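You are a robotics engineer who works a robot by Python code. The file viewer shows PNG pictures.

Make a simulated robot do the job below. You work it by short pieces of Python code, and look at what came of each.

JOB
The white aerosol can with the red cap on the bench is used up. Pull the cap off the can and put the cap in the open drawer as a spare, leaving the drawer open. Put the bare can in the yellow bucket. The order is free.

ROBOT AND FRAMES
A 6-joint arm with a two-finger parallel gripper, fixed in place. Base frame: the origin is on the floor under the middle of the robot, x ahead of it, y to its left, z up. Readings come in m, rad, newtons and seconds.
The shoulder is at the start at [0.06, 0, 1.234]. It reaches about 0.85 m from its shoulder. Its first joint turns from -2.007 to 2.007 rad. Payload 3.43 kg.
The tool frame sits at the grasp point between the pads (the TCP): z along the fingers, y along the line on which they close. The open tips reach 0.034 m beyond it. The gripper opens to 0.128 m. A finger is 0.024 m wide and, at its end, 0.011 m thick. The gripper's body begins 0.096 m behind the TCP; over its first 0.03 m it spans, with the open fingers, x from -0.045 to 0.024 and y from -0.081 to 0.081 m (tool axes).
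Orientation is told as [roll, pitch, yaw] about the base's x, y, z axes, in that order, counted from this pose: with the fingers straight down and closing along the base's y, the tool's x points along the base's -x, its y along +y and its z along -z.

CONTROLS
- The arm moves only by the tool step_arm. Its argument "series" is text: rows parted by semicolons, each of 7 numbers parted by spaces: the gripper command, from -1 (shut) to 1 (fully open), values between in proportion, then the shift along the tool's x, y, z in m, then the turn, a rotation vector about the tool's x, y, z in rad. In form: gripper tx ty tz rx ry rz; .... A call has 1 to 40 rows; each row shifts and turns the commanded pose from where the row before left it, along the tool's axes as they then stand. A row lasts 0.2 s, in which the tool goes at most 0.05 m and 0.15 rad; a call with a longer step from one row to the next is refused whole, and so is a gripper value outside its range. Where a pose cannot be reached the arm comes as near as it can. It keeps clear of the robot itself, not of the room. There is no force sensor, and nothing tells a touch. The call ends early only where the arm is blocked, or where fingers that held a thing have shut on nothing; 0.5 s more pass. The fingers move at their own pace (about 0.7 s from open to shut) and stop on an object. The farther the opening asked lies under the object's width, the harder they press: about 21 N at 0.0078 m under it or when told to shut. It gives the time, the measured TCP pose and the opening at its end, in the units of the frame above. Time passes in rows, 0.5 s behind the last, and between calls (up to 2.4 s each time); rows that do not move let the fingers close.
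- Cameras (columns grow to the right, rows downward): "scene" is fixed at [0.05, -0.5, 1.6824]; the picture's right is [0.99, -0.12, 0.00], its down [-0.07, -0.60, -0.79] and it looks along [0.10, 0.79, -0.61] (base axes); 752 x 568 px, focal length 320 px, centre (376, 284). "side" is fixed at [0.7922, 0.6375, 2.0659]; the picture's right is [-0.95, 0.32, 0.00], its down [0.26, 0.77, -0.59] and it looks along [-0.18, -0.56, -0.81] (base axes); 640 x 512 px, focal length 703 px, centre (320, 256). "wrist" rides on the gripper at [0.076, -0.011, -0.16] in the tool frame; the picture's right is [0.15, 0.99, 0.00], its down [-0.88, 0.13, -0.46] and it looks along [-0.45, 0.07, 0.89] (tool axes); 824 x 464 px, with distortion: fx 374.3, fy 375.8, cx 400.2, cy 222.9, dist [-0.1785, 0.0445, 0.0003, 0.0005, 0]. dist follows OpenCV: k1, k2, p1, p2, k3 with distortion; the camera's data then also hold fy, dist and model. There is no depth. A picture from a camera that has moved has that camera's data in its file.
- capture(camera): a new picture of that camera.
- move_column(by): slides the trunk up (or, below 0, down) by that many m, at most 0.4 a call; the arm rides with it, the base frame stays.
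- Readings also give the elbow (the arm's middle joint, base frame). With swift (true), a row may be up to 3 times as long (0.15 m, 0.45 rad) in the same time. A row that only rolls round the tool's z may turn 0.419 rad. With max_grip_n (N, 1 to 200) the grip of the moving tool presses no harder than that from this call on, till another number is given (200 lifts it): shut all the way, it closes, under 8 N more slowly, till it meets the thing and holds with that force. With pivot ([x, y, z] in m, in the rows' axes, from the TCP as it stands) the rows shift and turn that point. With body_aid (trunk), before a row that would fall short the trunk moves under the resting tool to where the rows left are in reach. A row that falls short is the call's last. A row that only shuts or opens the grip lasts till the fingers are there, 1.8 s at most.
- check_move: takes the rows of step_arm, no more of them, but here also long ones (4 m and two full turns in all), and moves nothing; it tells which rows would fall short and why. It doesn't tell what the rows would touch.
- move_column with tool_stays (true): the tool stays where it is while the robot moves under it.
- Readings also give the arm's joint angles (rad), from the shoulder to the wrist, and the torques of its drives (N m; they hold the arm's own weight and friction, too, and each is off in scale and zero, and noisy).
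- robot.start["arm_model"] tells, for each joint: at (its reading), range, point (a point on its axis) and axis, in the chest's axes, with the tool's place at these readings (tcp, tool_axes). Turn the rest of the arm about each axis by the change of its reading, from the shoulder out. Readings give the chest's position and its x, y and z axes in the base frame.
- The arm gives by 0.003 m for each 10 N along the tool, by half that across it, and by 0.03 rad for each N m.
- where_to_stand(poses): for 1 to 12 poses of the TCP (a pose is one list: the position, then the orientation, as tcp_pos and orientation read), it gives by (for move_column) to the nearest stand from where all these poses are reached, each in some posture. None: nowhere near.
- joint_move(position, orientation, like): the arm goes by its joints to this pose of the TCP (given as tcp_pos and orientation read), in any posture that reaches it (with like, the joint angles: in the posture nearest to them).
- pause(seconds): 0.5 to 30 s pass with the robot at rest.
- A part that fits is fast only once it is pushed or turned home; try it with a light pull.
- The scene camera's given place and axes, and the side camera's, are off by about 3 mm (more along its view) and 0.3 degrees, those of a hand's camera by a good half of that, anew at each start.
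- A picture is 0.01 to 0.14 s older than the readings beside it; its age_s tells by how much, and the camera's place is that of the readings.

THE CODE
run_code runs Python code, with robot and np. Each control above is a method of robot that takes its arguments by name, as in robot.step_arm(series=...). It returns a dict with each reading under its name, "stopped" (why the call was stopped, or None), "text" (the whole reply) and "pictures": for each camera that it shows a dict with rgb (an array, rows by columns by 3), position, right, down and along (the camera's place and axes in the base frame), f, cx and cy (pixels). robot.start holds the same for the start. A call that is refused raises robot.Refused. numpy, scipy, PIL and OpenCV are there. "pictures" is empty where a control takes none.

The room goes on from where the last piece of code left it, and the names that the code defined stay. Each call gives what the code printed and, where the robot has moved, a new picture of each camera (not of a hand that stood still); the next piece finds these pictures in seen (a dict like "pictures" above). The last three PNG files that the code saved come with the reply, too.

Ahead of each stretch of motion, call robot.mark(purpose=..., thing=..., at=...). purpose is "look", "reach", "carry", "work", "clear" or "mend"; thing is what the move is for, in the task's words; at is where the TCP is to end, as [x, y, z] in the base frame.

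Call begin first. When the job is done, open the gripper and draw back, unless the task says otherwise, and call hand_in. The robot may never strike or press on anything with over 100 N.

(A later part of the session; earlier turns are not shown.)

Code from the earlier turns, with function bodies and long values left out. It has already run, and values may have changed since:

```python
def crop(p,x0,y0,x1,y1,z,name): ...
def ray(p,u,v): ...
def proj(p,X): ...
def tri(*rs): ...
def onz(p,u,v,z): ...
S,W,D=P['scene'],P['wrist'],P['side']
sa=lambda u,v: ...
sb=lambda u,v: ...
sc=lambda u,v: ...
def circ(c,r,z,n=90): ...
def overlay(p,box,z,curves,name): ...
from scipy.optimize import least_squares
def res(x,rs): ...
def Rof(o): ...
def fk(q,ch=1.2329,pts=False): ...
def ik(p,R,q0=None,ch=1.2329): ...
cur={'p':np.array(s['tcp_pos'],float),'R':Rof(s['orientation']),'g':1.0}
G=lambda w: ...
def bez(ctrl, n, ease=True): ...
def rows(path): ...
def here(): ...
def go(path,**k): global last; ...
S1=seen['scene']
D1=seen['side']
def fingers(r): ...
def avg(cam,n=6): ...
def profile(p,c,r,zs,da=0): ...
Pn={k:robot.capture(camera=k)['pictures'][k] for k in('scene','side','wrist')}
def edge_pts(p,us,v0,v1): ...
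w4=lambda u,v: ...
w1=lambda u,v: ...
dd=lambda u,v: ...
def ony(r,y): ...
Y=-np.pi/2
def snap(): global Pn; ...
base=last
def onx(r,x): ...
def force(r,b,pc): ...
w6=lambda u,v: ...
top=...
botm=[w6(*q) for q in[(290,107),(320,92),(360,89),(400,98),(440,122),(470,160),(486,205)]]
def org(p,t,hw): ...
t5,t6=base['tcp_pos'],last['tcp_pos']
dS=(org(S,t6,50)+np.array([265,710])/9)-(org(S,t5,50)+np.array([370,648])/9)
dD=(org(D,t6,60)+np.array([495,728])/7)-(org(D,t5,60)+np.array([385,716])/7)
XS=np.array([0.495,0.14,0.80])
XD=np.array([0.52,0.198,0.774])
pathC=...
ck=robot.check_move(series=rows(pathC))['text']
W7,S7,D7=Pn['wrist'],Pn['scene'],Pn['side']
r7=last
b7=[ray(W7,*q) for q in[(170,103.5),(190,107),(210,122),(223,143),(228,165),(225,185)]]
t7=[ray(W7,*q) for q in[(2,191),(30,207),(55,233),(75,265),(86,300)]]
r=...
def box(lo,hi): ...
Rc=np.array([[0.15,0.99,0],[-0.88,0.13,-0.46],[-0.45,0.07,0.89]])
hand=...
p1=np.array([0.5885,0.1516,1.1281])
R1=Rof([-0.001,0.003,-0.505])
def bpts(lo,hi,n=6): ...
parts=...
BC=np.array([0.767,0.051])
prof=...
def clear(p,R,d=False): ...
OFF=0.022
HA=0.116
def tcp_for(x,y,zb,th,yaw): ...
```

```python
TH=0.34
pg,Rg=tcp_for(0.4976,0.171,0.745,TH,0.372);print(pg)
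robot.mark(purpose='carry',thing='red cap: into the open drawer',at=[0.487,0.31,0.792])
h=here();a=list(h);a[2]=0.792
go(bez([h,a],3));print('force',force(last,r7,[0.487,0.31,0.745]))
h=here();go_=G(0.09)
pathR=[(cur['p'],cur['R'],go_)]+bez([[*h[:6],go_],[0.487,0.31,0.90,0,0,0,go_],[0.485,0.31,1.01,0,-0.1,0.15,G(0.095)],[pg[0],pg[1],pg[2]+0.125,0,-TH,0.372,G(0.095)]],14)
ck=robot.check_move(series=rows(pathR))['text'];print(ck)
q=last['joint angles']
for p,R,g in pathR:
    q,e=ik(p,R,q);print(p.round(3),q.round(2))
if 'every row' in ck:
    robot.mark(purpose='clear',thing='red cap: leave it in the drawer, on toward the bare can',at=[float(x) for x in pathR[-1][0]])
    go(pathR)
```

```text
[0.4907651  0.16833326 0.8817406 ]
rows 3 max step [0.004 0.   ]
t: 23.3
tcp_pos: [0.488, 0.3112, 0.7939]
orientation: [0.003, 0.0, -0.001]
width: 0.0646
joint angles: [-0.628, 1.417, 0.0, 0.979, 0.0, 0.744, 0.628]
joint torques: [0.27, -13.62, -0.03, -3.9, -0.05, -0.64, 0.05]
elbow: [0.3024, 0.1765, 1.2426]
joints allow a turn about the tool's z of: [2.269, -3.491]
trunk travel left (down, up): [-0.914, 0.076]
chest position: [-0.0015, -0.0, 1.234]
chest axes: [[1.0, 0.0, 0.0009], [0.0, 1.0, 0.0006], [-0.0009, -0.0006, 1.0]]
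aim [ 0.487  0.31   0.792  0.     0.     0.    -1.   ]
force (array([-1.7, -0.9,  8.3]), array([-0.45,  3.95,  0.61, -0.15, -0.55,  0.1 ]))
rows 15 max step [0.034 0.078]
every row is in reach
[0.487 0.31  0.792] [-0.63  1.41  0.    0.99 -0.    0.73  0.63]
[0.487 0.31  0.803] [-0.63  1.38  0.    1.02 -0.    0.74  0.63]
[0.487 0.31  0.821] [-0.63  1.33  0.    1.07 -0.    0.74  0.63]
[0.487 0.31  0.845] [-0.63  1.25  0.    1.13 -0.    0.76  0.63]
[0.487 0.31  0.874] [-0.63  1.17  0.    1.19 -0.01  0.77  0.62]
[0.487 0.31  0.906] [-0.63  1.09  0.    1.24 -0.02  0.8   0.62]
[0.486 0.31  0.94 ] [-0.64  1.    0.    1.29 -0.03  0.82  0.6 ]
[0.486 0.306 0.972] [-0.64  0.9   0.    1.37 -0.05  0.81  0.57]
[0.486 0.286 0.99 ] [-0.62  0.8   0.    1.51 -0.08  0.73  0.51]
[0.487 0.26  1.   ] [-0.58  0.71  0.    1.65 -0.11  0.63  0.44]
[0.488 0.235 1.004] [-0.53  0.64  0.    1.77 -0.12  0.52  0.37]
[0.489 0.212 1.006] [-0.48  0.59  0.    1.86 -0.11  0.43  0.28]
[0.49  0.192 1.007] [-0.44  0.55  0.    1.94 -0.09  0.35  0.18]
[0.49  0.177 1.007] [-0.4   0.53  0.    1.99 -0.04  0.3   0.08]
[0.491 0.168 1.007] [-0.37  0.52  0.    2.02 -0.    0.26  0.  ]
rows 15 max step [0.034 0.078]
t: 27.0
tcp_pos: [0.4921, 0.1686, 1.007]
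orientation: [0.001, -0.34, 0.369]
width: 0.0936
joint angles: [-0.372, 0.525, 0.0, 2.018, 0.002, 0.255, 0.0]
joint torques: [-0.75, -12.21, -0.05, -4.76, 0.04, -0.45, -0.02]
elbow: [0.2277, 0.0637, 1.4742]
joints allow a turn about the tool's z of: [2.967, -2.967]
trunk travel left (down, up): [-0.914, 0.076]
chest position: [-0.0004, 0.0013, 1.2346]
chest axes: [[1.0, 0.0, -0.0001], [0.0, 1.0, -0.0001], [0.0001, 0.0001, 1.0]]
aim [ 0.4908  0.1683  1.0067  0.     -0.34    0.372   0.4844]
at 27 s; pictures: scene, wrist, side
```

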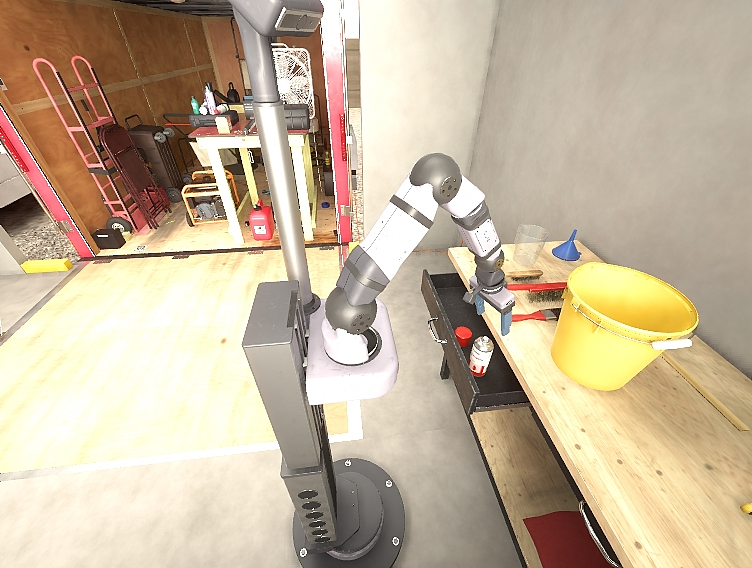

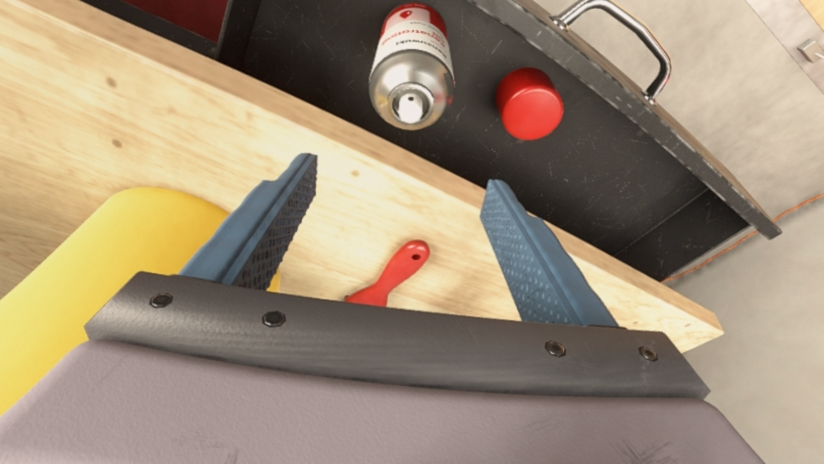

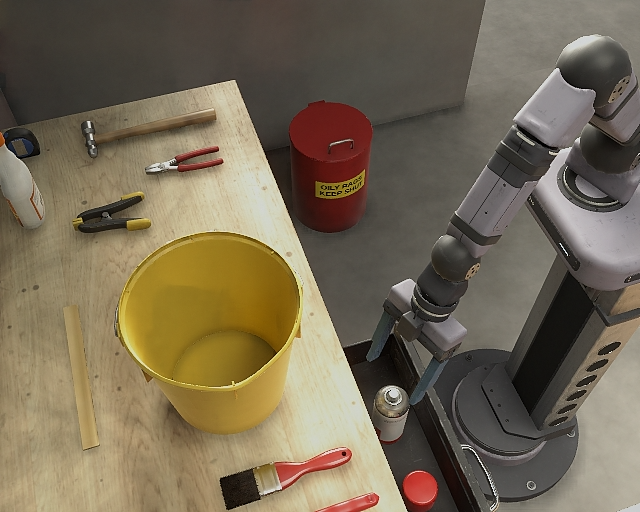

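```python
W8=seen['wrist']
r8=dict(last);r8['tcp_pos']=np.array(last['tcp_pos'])-[0,0,0.124]
F=fingers(r8);print('finger max x',max(f[:,0].max() for f in F),'A',r8['tcp_pos']+OFF*Rof(r8['orientation'])[:,2])
overlay(W8,(320,0,500,150),6,[circ((0.4976,0.171),0.033,0.747),circ((0.4976,0.171),0.0322,0.874)]+F,'a.png')
```

```text
finger max x 0.5340800748368421 A [0.49893493 0.17126675 0.86225941]
at 27 s; pictures: a.png
```

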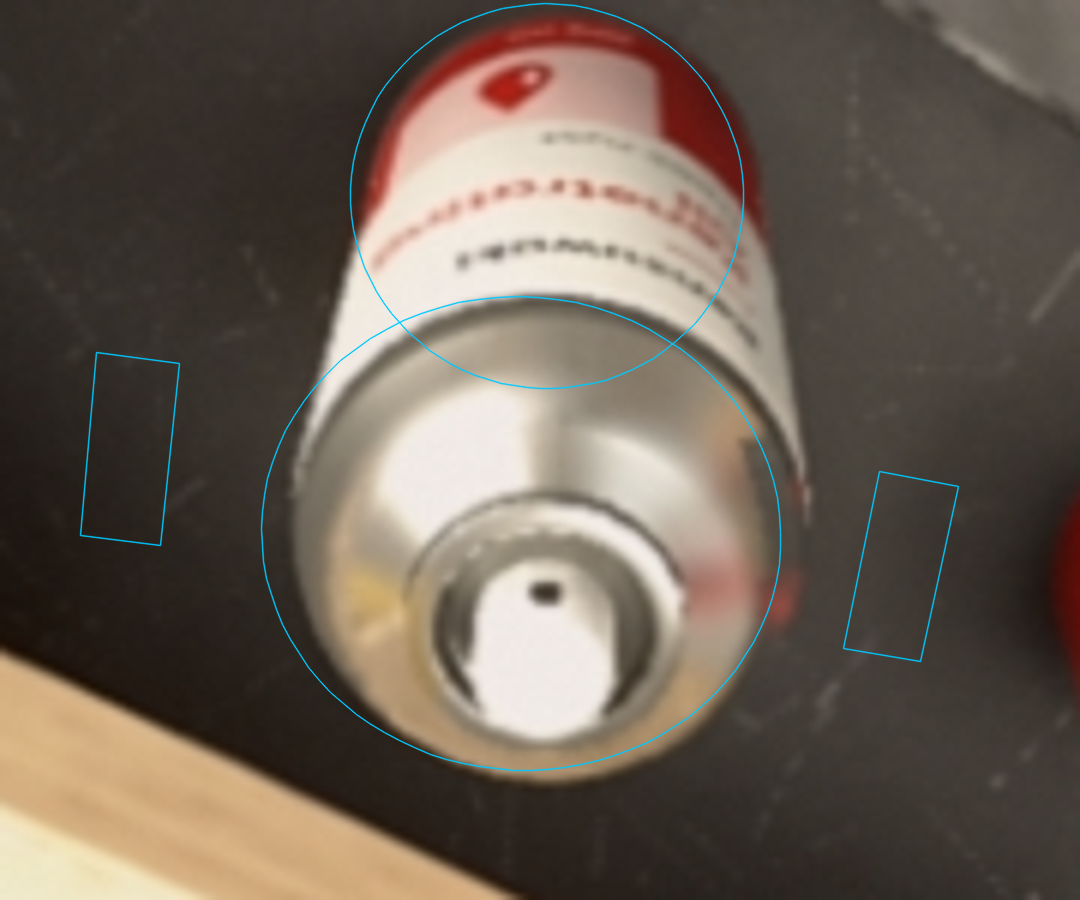

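```python
robot.mark(purpose='reach',thing='bare aerosol can',at=[0.491,0.1685,0.882])
last=robot.move_column(by=-0.125);print(last['text']);cur['p']=cur['p']-[0,0,0.125];snap()
```

```text
t: 29.1
tcp_pos: [0.4904, 0.1683, 0.8819]
orientation: [-0.001, -0.341, 0.369]
width: 0.0936
joint angles: [-0.375, 0.527, 0.0, 2.021, -0.007, 0.25, 0.01]
joint torques: [0.0, -11.81, -0.06, -4.61, 0.02, -0.57, -0.01]
elbow: [0.2296, 0.0688, 1.3482]
trunk travel left (down, up): [-0.789, 0.201]
chest position: [-0.0002, -0.0009, 1.1089]
chest axes: [[1.0, 0.0, -0.0001], [0.0, 1.0, 0.0], [0.0001, 0.0, 1.0]]
at 29 s; pictures: scene, wrist, side, a.png, b.png, c.png
```

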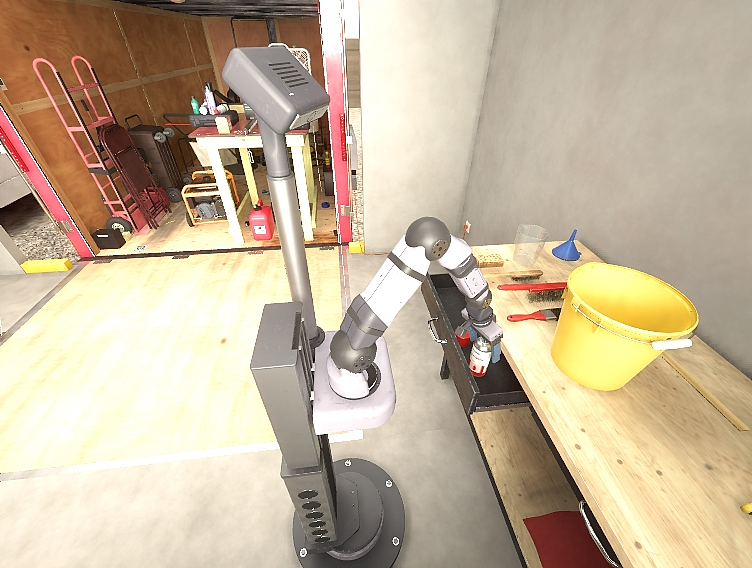

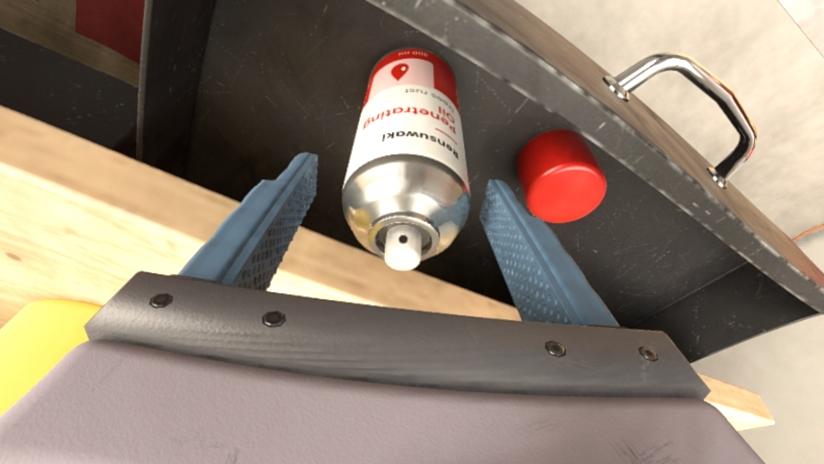

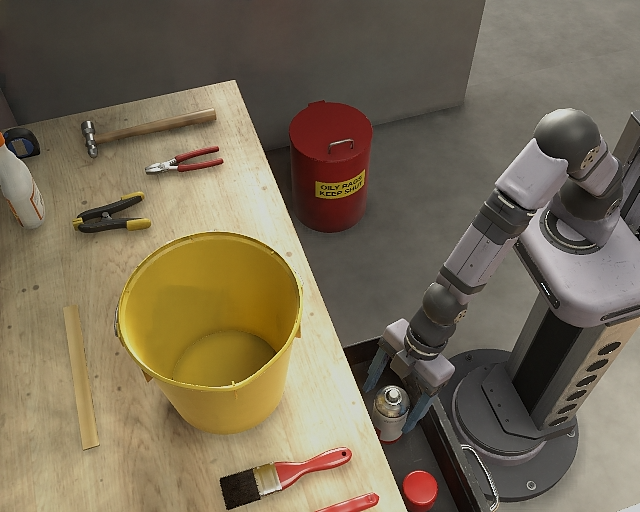

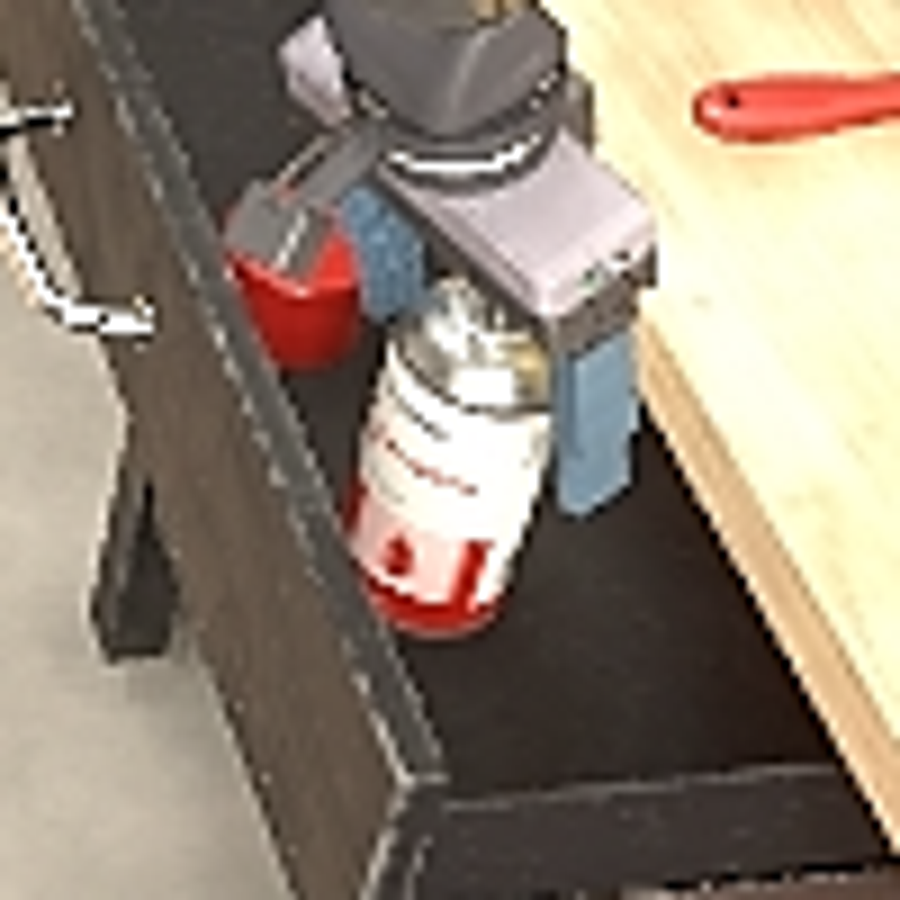

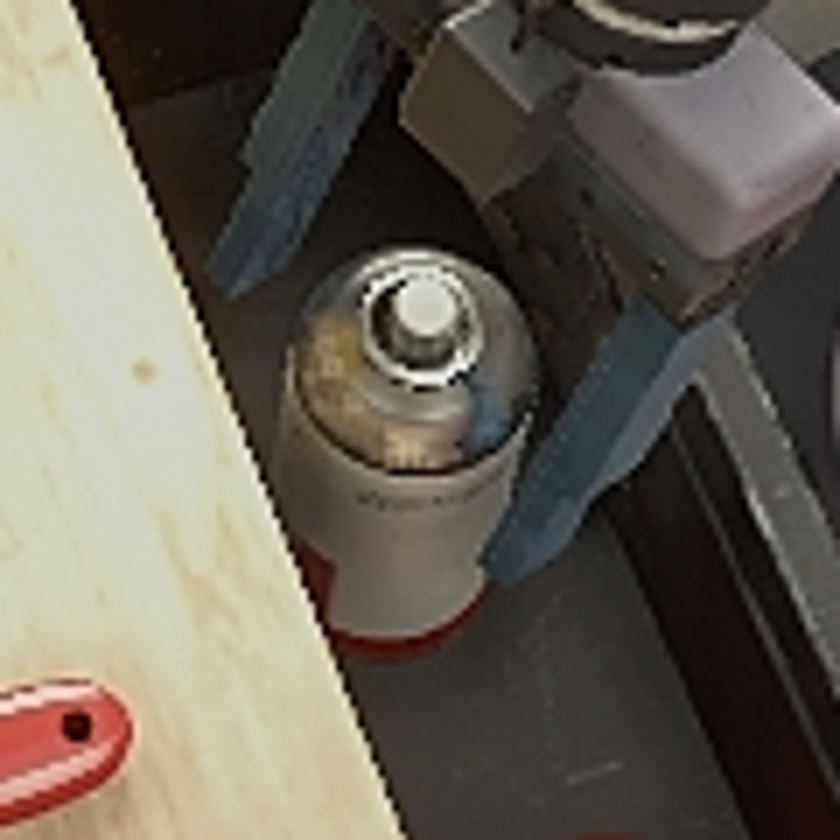

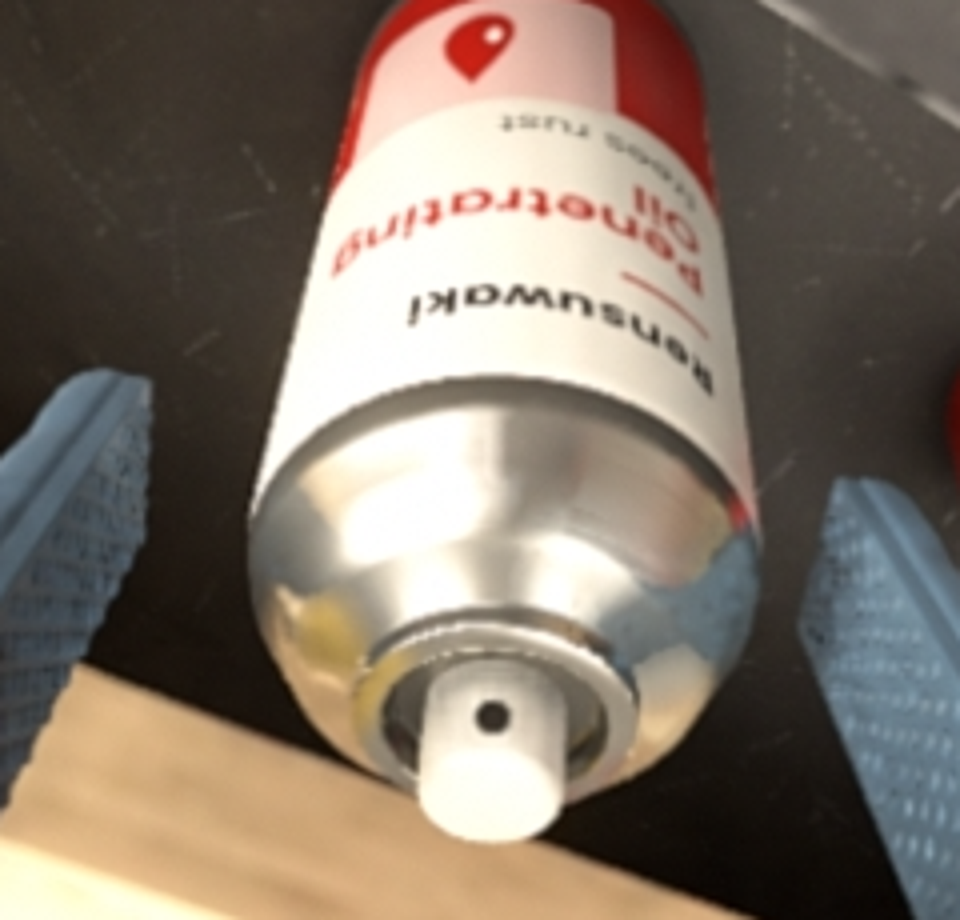

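```python
go([(cur['p'],cur['R'],-1)]);grip=last
if 0.06<last['width']<0.069:
    robot.mark(purpose='carry',thing='bare aerosol can: into the yellow bucket',at=[0.736,0.05,1.04])
    last=robot.move_column(by=0.195);print(last['text']);cur['p']=cur['p']+[0,0,0.195]
snap()
```

```text
rows 1 max step [0 0]
t: 30.0
tcp_pos: [0.4904, 0.1685, 0.882]
orientation: [-0.002, -0.343, 0.373]
width: 0.065
joint angles: [-0.375, 0.527, 0.0, 2.019, -0.014, 0.251, 0.017]
joint torques: [0.36, -12.04, -0.05, -4.76, 0.05, -0.53, 0.0]
elbow: [0.2296, 0.0688, 1.3482]
joints allow a turn about the tool's z of: [2.967, -2.967]
trunk travel left (down, up): [-0.789, 0.201]
chest position: [-0.0003, -0.0009, 1.1089]
chest axes: [[1.0, 0.0, 0.0], [0.0, 1.0, -0.0001], [0.0, 0.0001, 1.0]]
aim [ 0.4908  0.1683  0.8817  0.     -0.34    0.372  -1.    ]
t: 33.0
tcp_pos: [0.4906, 0.1698, 1.0756]
orientation: [-0.002, -0.341, 0.37]
width: 0.065
joint angles: [-0.375, 0.527, 0.0, 2.016, -0.01, 0.257, 0.014]
joint torques: [-0.04, -13.7, -0.1, -5.21, 0.01, -0.68, -0.04]
elbow: [0.2274, 0.0681, 1.5442]
trunk travel left (down, up): [-0.984, 0.006]
chest position: [0.0004, -0.0001, 1.3041]
chest axes: [[1.0, 0.0, -0.0002], [0.0, 1.0, -0.0001], [0.0002, 0.0001, 1.0]]
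at 33 s; pictures: scene, wrist, side, a.png, b.png, c.png
```

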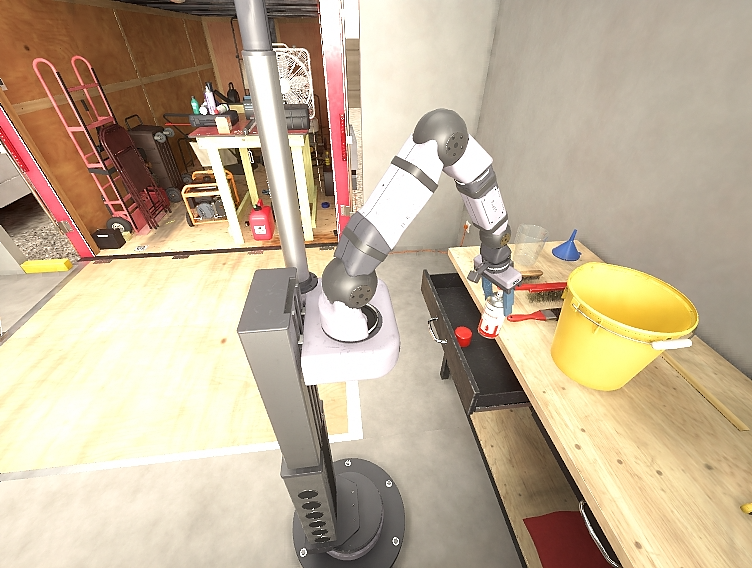

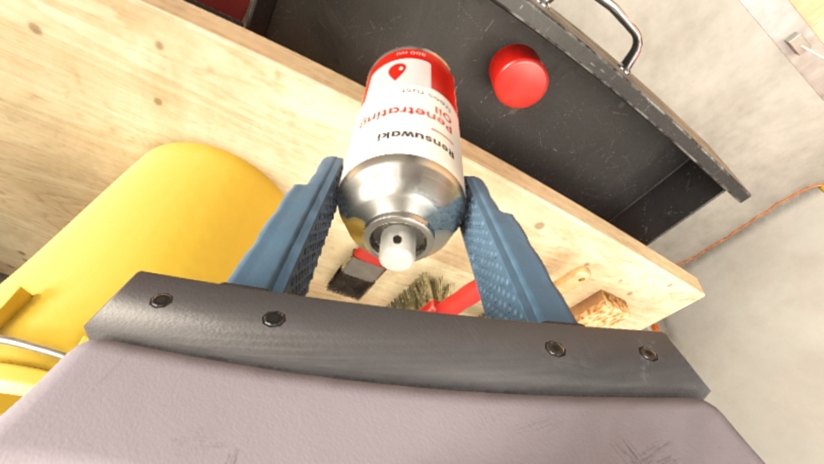

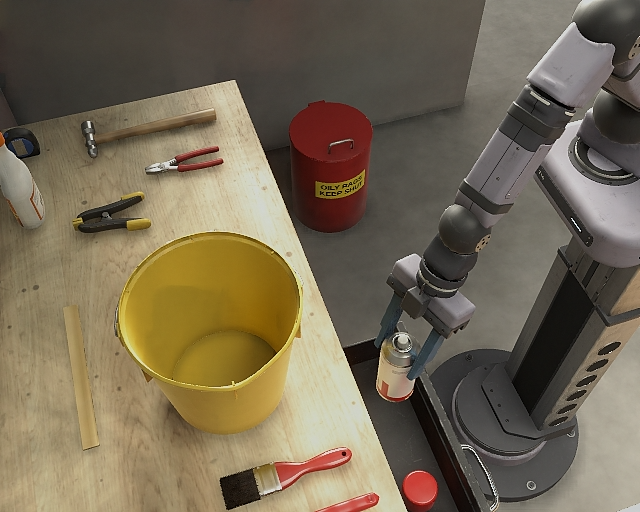

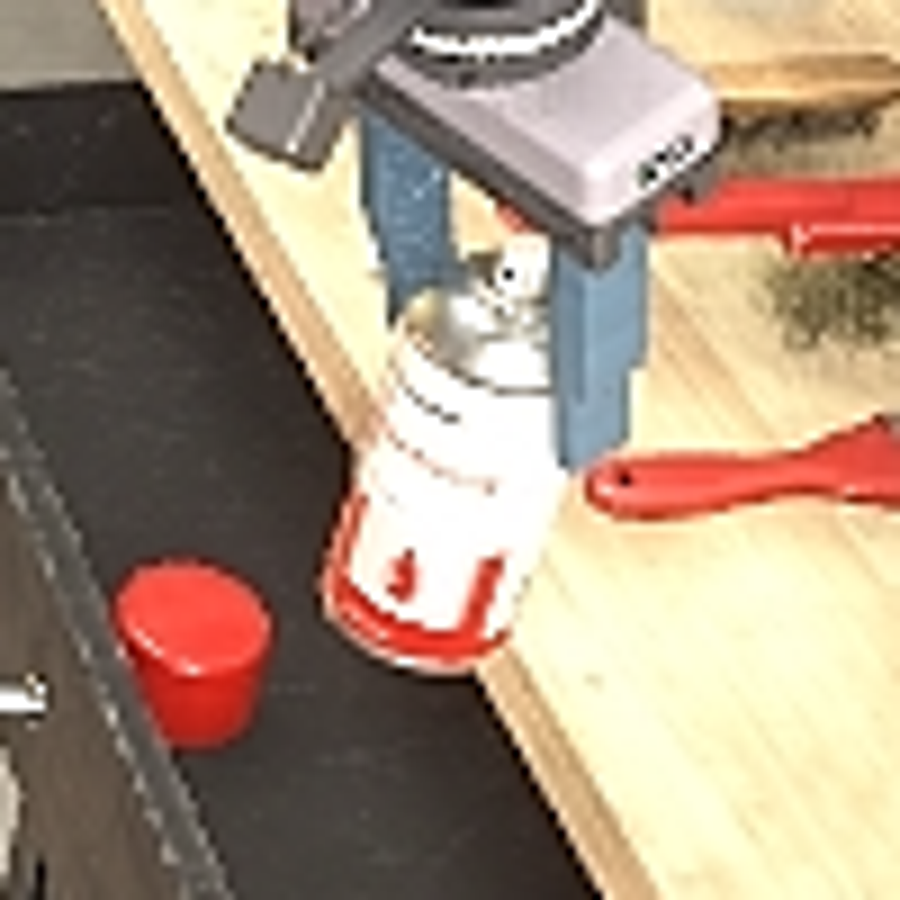

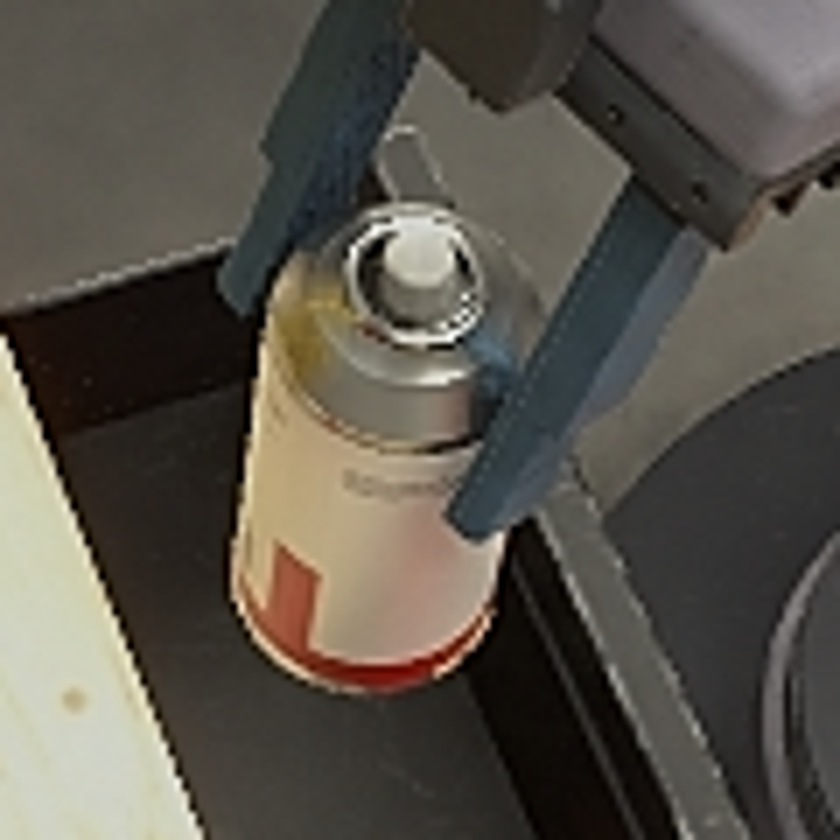

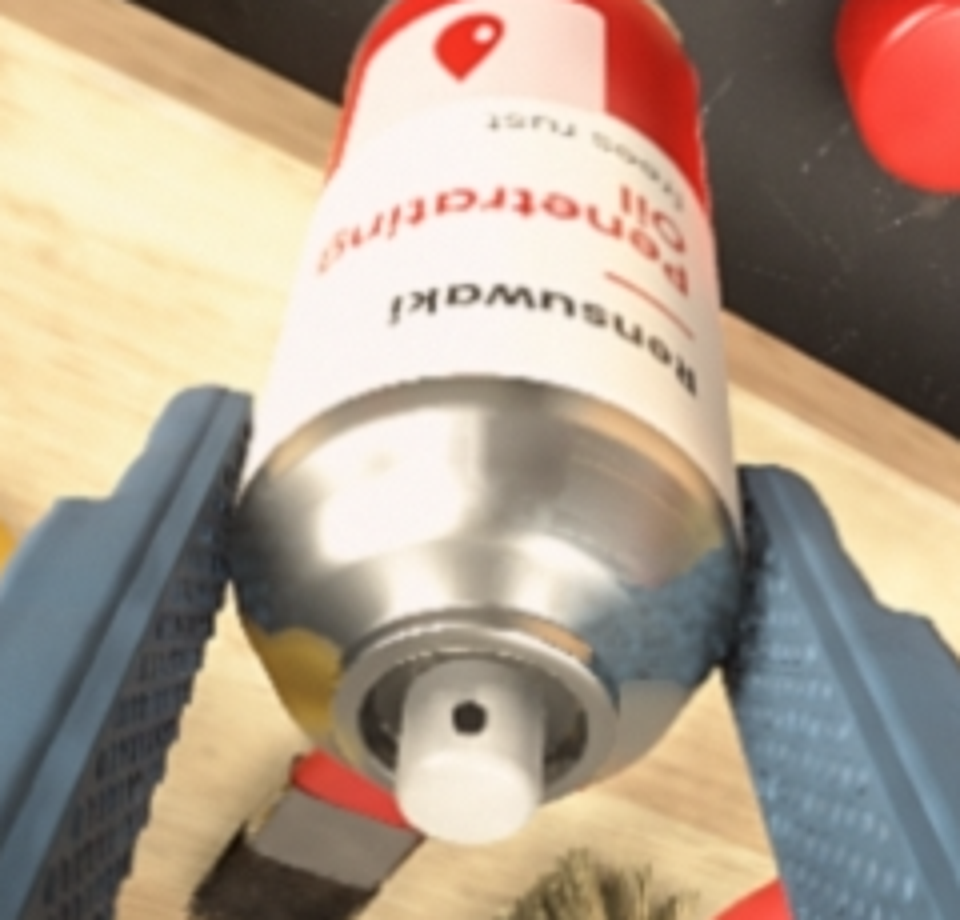

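```python
pg_=np.array(grip['tcp_pos']);Rg_=Rof(grip['orientation'])
parts['can']=(np.vstack([circ((0.4976,0.171),0.033,z,24) for z in np.linspace(0.747,0.88,12)])-pg_)@Rg_
p1_=bez([here(),[0.50,0.16,1.335,0,-TH,0.34,-1],[0.715,0.05,1.335,0,-0.46,0.075,-1],[0.722,0.05,1.18,0,-0.36,0.073,-1]],17)
pf,_=tcp_for(0.743,0.05,0.906,TH,0.072);print(pf)
p2_=bez([[0.722,0.05,1.18,0,-0.36,0.073,-1],[0.734,0.05,1.12,0,-0.35,0.072,-1],[*pf,0,-TH,0.072,-1]],8)
q=last['joint angles']
for p,R,g in p1_+p2_:
    q,e=ik(p,R,q,1.304);print(p.round(3),q.round(2),round(e,4),clear(p,R,True))
print(robot.check_move(series=rows(p1_+p2_))['text'])
```

```text
[0.73568229 0.04947221 1.0427406 ]
[0.491 0.168 1.089] [-0.37  0.49  0.    2.01 -0.    0.29  0.  ] 0.0 {'body': 0.126, 'box': 0.143, 'cam': 0.244, 'arm': 0.225, 'ring': 0.176, 'fing': 0.105, 'can': 0.116}
[0.492 0.167 1.109] [-0.37  0.45  0.    2.   -0.    0.35  0.  ] 0.0 {'body': 0.131, 'box': 0.149, 'cam': 0.249, 'arm': 0.232, 'ring': 0.185, 'fing': 0.099, 'can': 0.111}
[0.494 0.166 1.136] [-0.36  0.39  0.    1.98 -0.    0.43  0.  ] 0.0 {'body': 0.141, 'box': 0.161, 'cam': 0.257, 'arm': 0.242, 'ring': 0.198, 'fing': 0.09, 'can': 0.107}
[0.498 0.163 1.168] [-0.36  0.33  0.    1.94 -0.    0.53  0.  ] 0.0 {'body': 0.157, 'box': 0.178, 'cam': 0.269, 'arm': 0.257, 'ring': 0.217, 'fing': 0.087, 'can': 0.103}
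[0.504 0.16  1.204] [-0.35  0.28  0.    1.88  0.    0.64 -0.  ] 0.0 {'body': 0.179, 'box': 0.201, 'cam': 0.285, 'arm': 0.276, 'ring': 0.24, 'fing': 0.086, 'can': 0.096}
[0.514 0.154 1.243] [-0.33  0.25  0.    1.79  0.    0.76 -0.  ] 0.0 {'body': 0.206, 'box': 0.228, 'cam': 0.302, 'arm': 0.297, 'ring': 0.266, 'fing': 0.092, 'can': 0.084}
[0.53  0.146 1.281] [-0.3   0.25  0.    1.66  0.    0.88 -0.01] 0.0 {'body': 0.234, 'box': 0.256, 'cam': 0.318, 'arm': 0.319, 'ring': 0.293, 'fing': 0.109, 'can': 0.069}
[0.554 0.133 1.314] [-0.26  0.29  0.    1.5   0.01  0.98 -0.02] 0.0 {'body': 0.256, 'box': 0.277, 'cam': 0.328, 'arm': 0.335, 'ring': 0.313, 'fing': 0.128, 'can': 0.046}
[0.588 0.115 1.333] [-0.21  0.37  0.    1.32  0.01  1.06 -0.02] 0.0 {'body': 0.262, 'box': 0.286, 'cam': 0.325, 'arm': 0.337, 'ring': 0.319, 'fing': 0.136, 'can': 0.037}
[0.625 0.096 1.334] [-0.16  0.48  0.    1.16  0.01  1.09 -0.02] 0.0 {'body': 0.255, 'box': 0.283, 'cam': 0.308, 'arm': 0.323, 'ring': 0.308, 'fing': 0.135, 'can': 0.036}
[0.66  0.078 1.323] [-0.13  0.61  0.    1.    0.01  1.11 -0.02] 0.0 {'body': 0.239, 'box': 0.271, 'cam': 0.284, 'arm': 0.299, 'ring': 0.288, 'fing': 0.124, 'can': 0.024}
[0.688 0.065 1.299] [-0.1   0.74  0.    0.86  0.    1.12 -0.01] 0.0 {'body': 0.214, 'box': 0.248, 'cam': 0.253, 'arm': 0.268, 'ring': 0.26, 'fing': 0.102, 'can': 0.034}
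[0.705 0.056 1.268] [-0.09  0.84  0.    0.78  0.    1.11 -0.  ] 0.0 {'body': 0.184, 'box': 0.22, 'cam': 0.22, 'arm': 0.235, 'ring': 0.229, 'fing': 0.079, 'can': 0.048}
[0.715 0.052 1.238] [-0.08  0.91  0.    0.75 -0.    1.09  0.  ] 0.0 {'body': 0.155, 'box': 0.193, 'cam': 0.19, 'arm': 0.206, 'ring': 0.2, 'fing': 0.061, 'can': 0.052}
[0.719 0.051 1.212] [-0.08  0.96  0.    0.73 -0.    1.07  0.  ] 0.0 {'body': 0.13, 'box': 0.171, 'cam': 0.166, 'arm': 0.181, 'ring': 0.175, 'fing': 0.053, 'can': 0.052}
[0.721 0.05  1.192] [-0.08  0.99  0.    0.72 -0.    1.06  0.  ] 0.0 {'body': 0.111, 'box': 0.154, 'cam': 0.148, 'arm': 0.163, 'ring': 0.156, 'fing': 0.05, 'can': 0.049}
[0.722 0.05  1.18 ] [-0.08  1.02  0.    0.72 -0.    1.04  0.  ] 0.0 {'body': 0.1, 'box': 0.144, 'cam': 0.137, 'arm': 0.151, 'ring': 0.145, 'fing': 0.048, 'can': 0.048}
[0.724 0.05  1.171] [-0.08  1.03  0.    0.72 -0.    1.03  0.  ] 0.0 {'body': 0.091, 'box': 0.137, 'cam': 0.128, 'arm': 0.143, 'ring': 0.137, 'fing': 0.048, 'can': 0.048}
[0.726 0.05  1.156] [-0.08  1.07  0.    0.71 -0.    1.01  0.  ] 0.0 {'body': 0.076, 'box': 0.125, 'cam': 0.112, 'arm': 0.127, 'ring': 0.121, 'fing': 0.045, 'can': 0.048}
[0.729 0.05  1.135] [-0.07  1.11  0.    0.69 -0.    0.99  0.  ] 0.0 {'body': 0.057, 'box': 0.11, 'cam': 0.092, 'arm': 0.107, 'ring': 0.101, 'fing': 0.041, 'can': 0.048}
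[0.732 0.05  1.112] [-0.07  1.16  0.    0.67 -0.    0.96  0.  ] 0.0 {'body': 0.037, 'box': 0.095, 'cam': 0.07, 'arm': 0.084, 'ring': 0.078, 'fing': 0.038, 'can': 0.048}
[0.734 0.05  1.088] [-0.07  1.21  0.    0.65 -0.    0.94  0.  ] 0.0 {'body': 0.022, 'box': 0.084, 'cam': 0.049, 'arm': 0.062, 'ring': 0.056, 'fing': 0.033, 'can': 0.046}
[0.735 0.05  1.068] [-0.07  1.25  0.    0.63 -0.    0.92  0.  ] 0.0 {'body': 0.017, 'box': 0.078, 'cam': 0.032, 'arm': 0.042, 'ring': 0.036, 'fing': 0.031, 'can': 0.044}
[0.735 0.05  1.052] [-0.07  1.29  0.    0.61 -0.    0.9   0.  ] 0.0 {'body': 0.014, 'box': 0.074, 'cam': 0.02, 'arm': 0.027, 'ring': 0.022, 'fing': 0.03, 'can': 0.043}
[0.736 0.049 1.043] [-0.07  1.31  0.    0.59 -0.    0.9   0.  ] 0.0 {'body': 0.012, 'box': 0.072, 'cam': 0.014, 'arm': 0.019, 'ring': 0.016, 'fing': 0.029, 'can': 0.042}
rows 25 max step [0.043 0.05 ]
every row is in reach
at 33 s; pictures: scene, wrist, side
```

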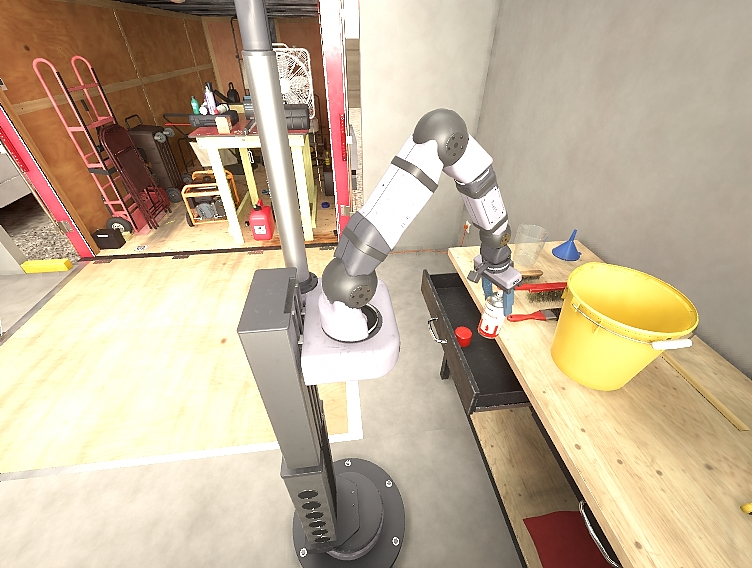

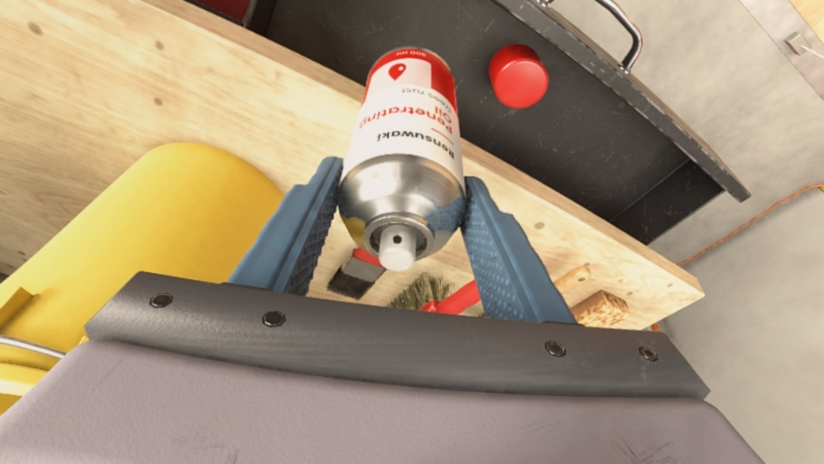

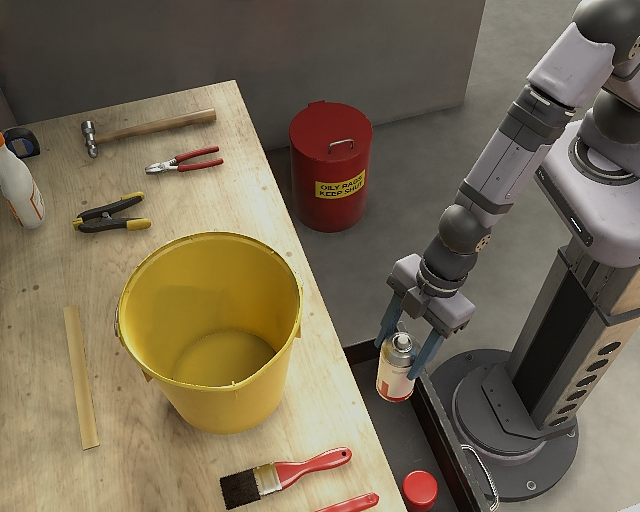

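```python
p1_=bez([here(),[0.50,0.16,1.348,0,-TH,0.34,-1],[0.715,0.05,1.348,0,-0.47,0.075,-1],[0.729,0.05,1.125,0,-0.35,0.073,-1]],19)
print(min(clear(p,R) for p,R,g in p1_))
ck=robot.check_move(series=rows(p1_))['text'];print(ck)
if 'every row' in ck:
    go(p1_);snap();W9=Pn['wrist'];r9=last
    overlay(W9,(0,0,824,330),2,[circ(BC,0.13,1.162),circ(BC,0.141,1.162),circ(BC,0.098,0.906)],'c.png')
```

```text
0.028
rows 19 max step [0.043 0.051]
every row is in reach
rows 19 max step [0.043 0.051]
t: 37.2
tcp_pos: [0.7275, 0.0506, 1.1248]
orientation: [0.004, -0.352, 0.073]
width: 0.065
joint angles: [-0.073, 1.105, 0.0, 0.73, 0.005, 0.953, -0.002]
joint torques: [-0.24, -19.76, 0.09, -7.69, 0.0, -0.73, 0.0]
elbow: [0.3422, 0.0212, 1.4075]
joints allow a turn about the tool's z of: [2.967, -2.967]
trunk travel left (down, up): [-0.984, 0.006]
chest position: [0.0007, -0.0002, 1.3042]
chest axes: [[1.0, 0.0, -0.0004], [0.0, 1.0, 0.0], [0.0004, 0.0, 1.0]]
aim [ 0.729  0.05   1.125  0.    -0.35   0.073 -1.   ]
at 37 s; pictures: scene, wrist, side, a.png, b.png, c.png
```

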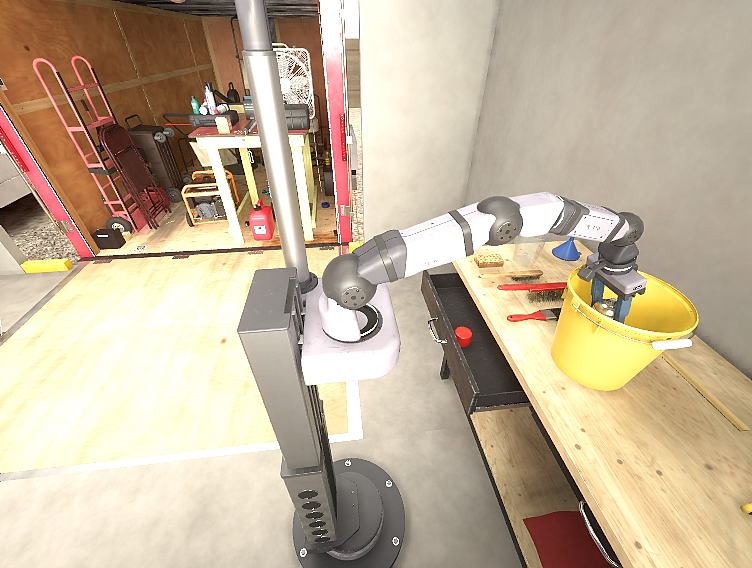

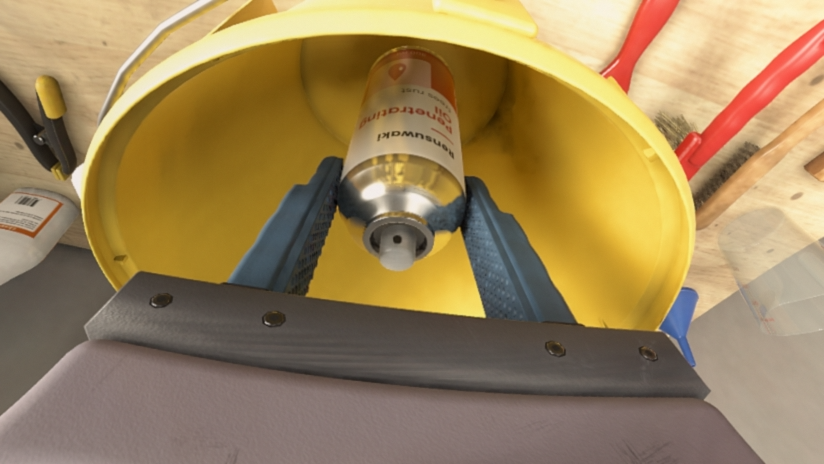

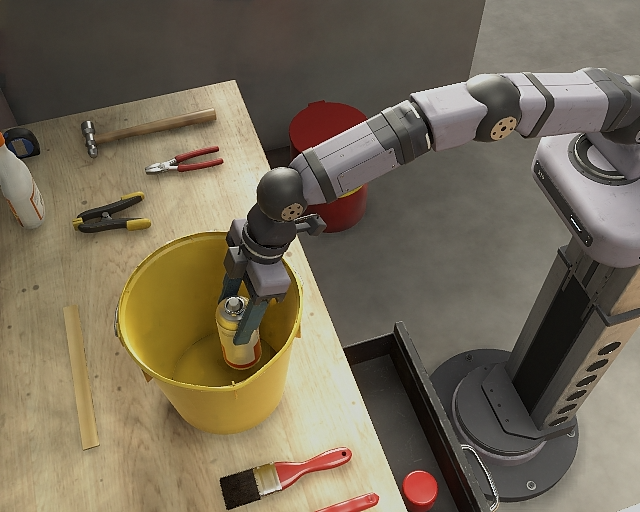

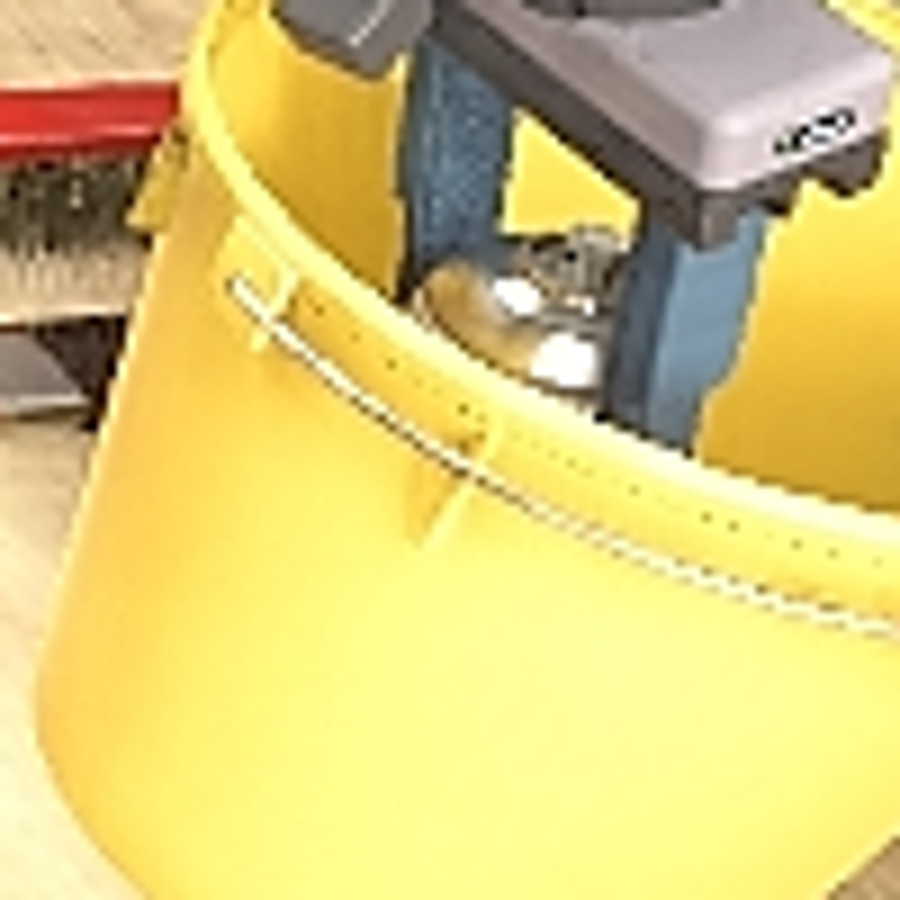

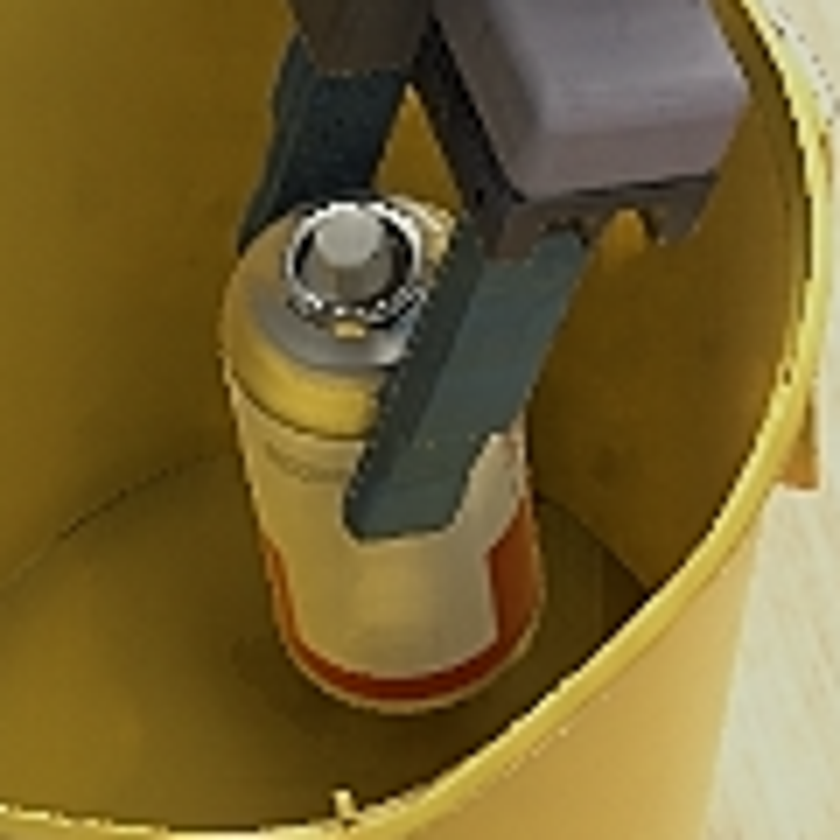

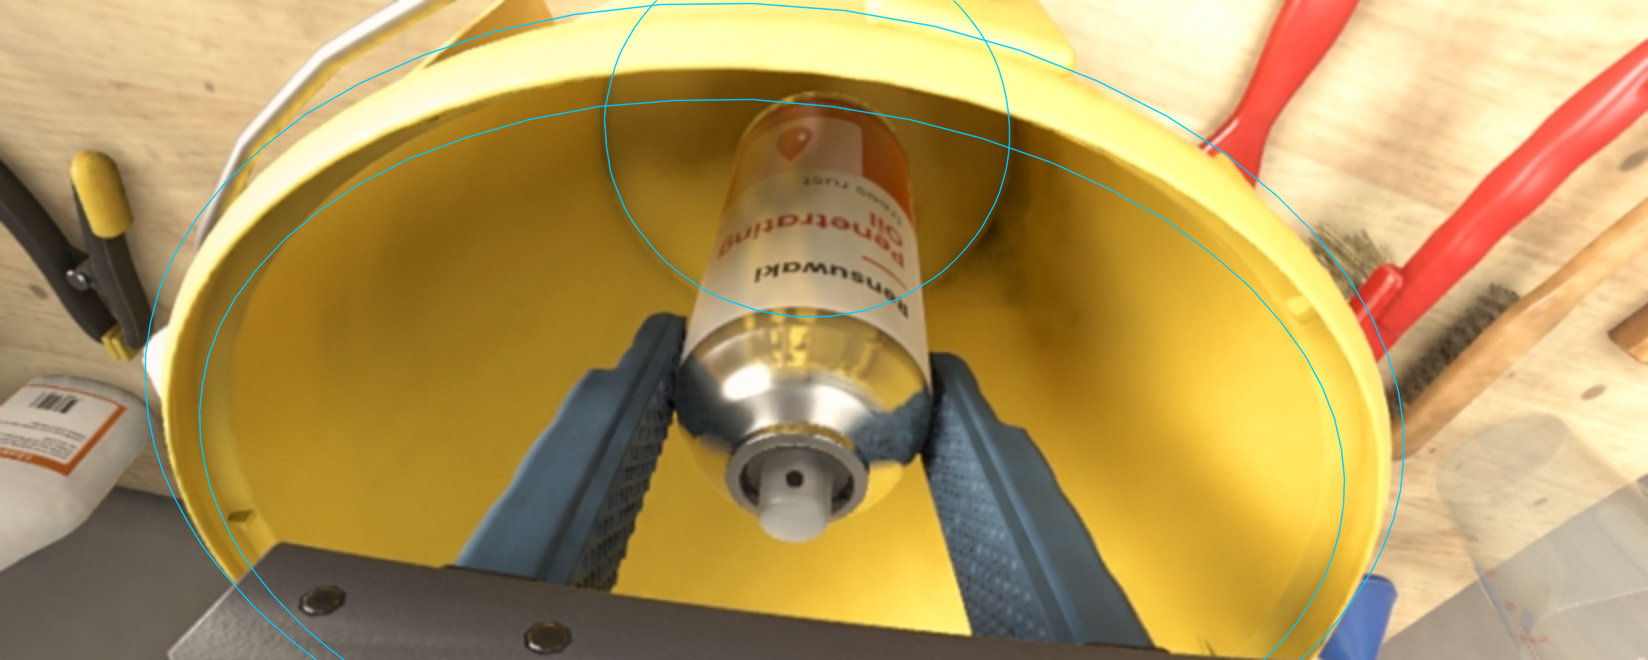

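```python
p2_=bez([here(),[0.736,0.05,1.085,0,-0.345,0.072,-1],[0.737,0.0495,1.041,0,-TH,0.072,-1]],8)
ck=robot.check_move(series=rows(p2_))['text'];print(ck)
if 'every row' in ck:
    go(p2_);print('force',force(last,r9,[0.743,0.05,0.906]));snap()
```

```text
rows 8 max step [0.014 0.002]
every row is in reach
rows 8 max step [0.014 0.002]
t: 39.3
tcp_pos: [0.7387, 0.0504, 1.0405]
orientation: [-0.005, -0.342, 0.076]
width: 0.065
joint angles: [-0.077, 1.33, 0.0, 0.565, -0.003, 0.904, 0.003]
joint torques: [0.01, -20.68, -0.02, -7.81, -0.02, -0.66, -0.04]
elbow: [0.3565, 0.0232, 1.339]
joints allow a turn about the tool's z of: [2.967, -2.967]
trunk travel left (down, up): [-0.984, 0.006]
chest position: [0.0006, -0.0001, 1.3041]
chest axes: [[1.0, 0.0, -0.0003], [0.0, 1.0, -0.0001], [0.0003, 0.0001, 1.0]]
aim [ 0.737   0.0495  1.041   0.     -0.34    0.072  -1.    ]
force (array([ 0.5,  0.2, -1.3]), array([ 0.25, -0.92, -0.12, -0.02,  0.07, -0.04]))
at 39 s; pictures: scene, wrist, side, a.png, b.png, c.png
```

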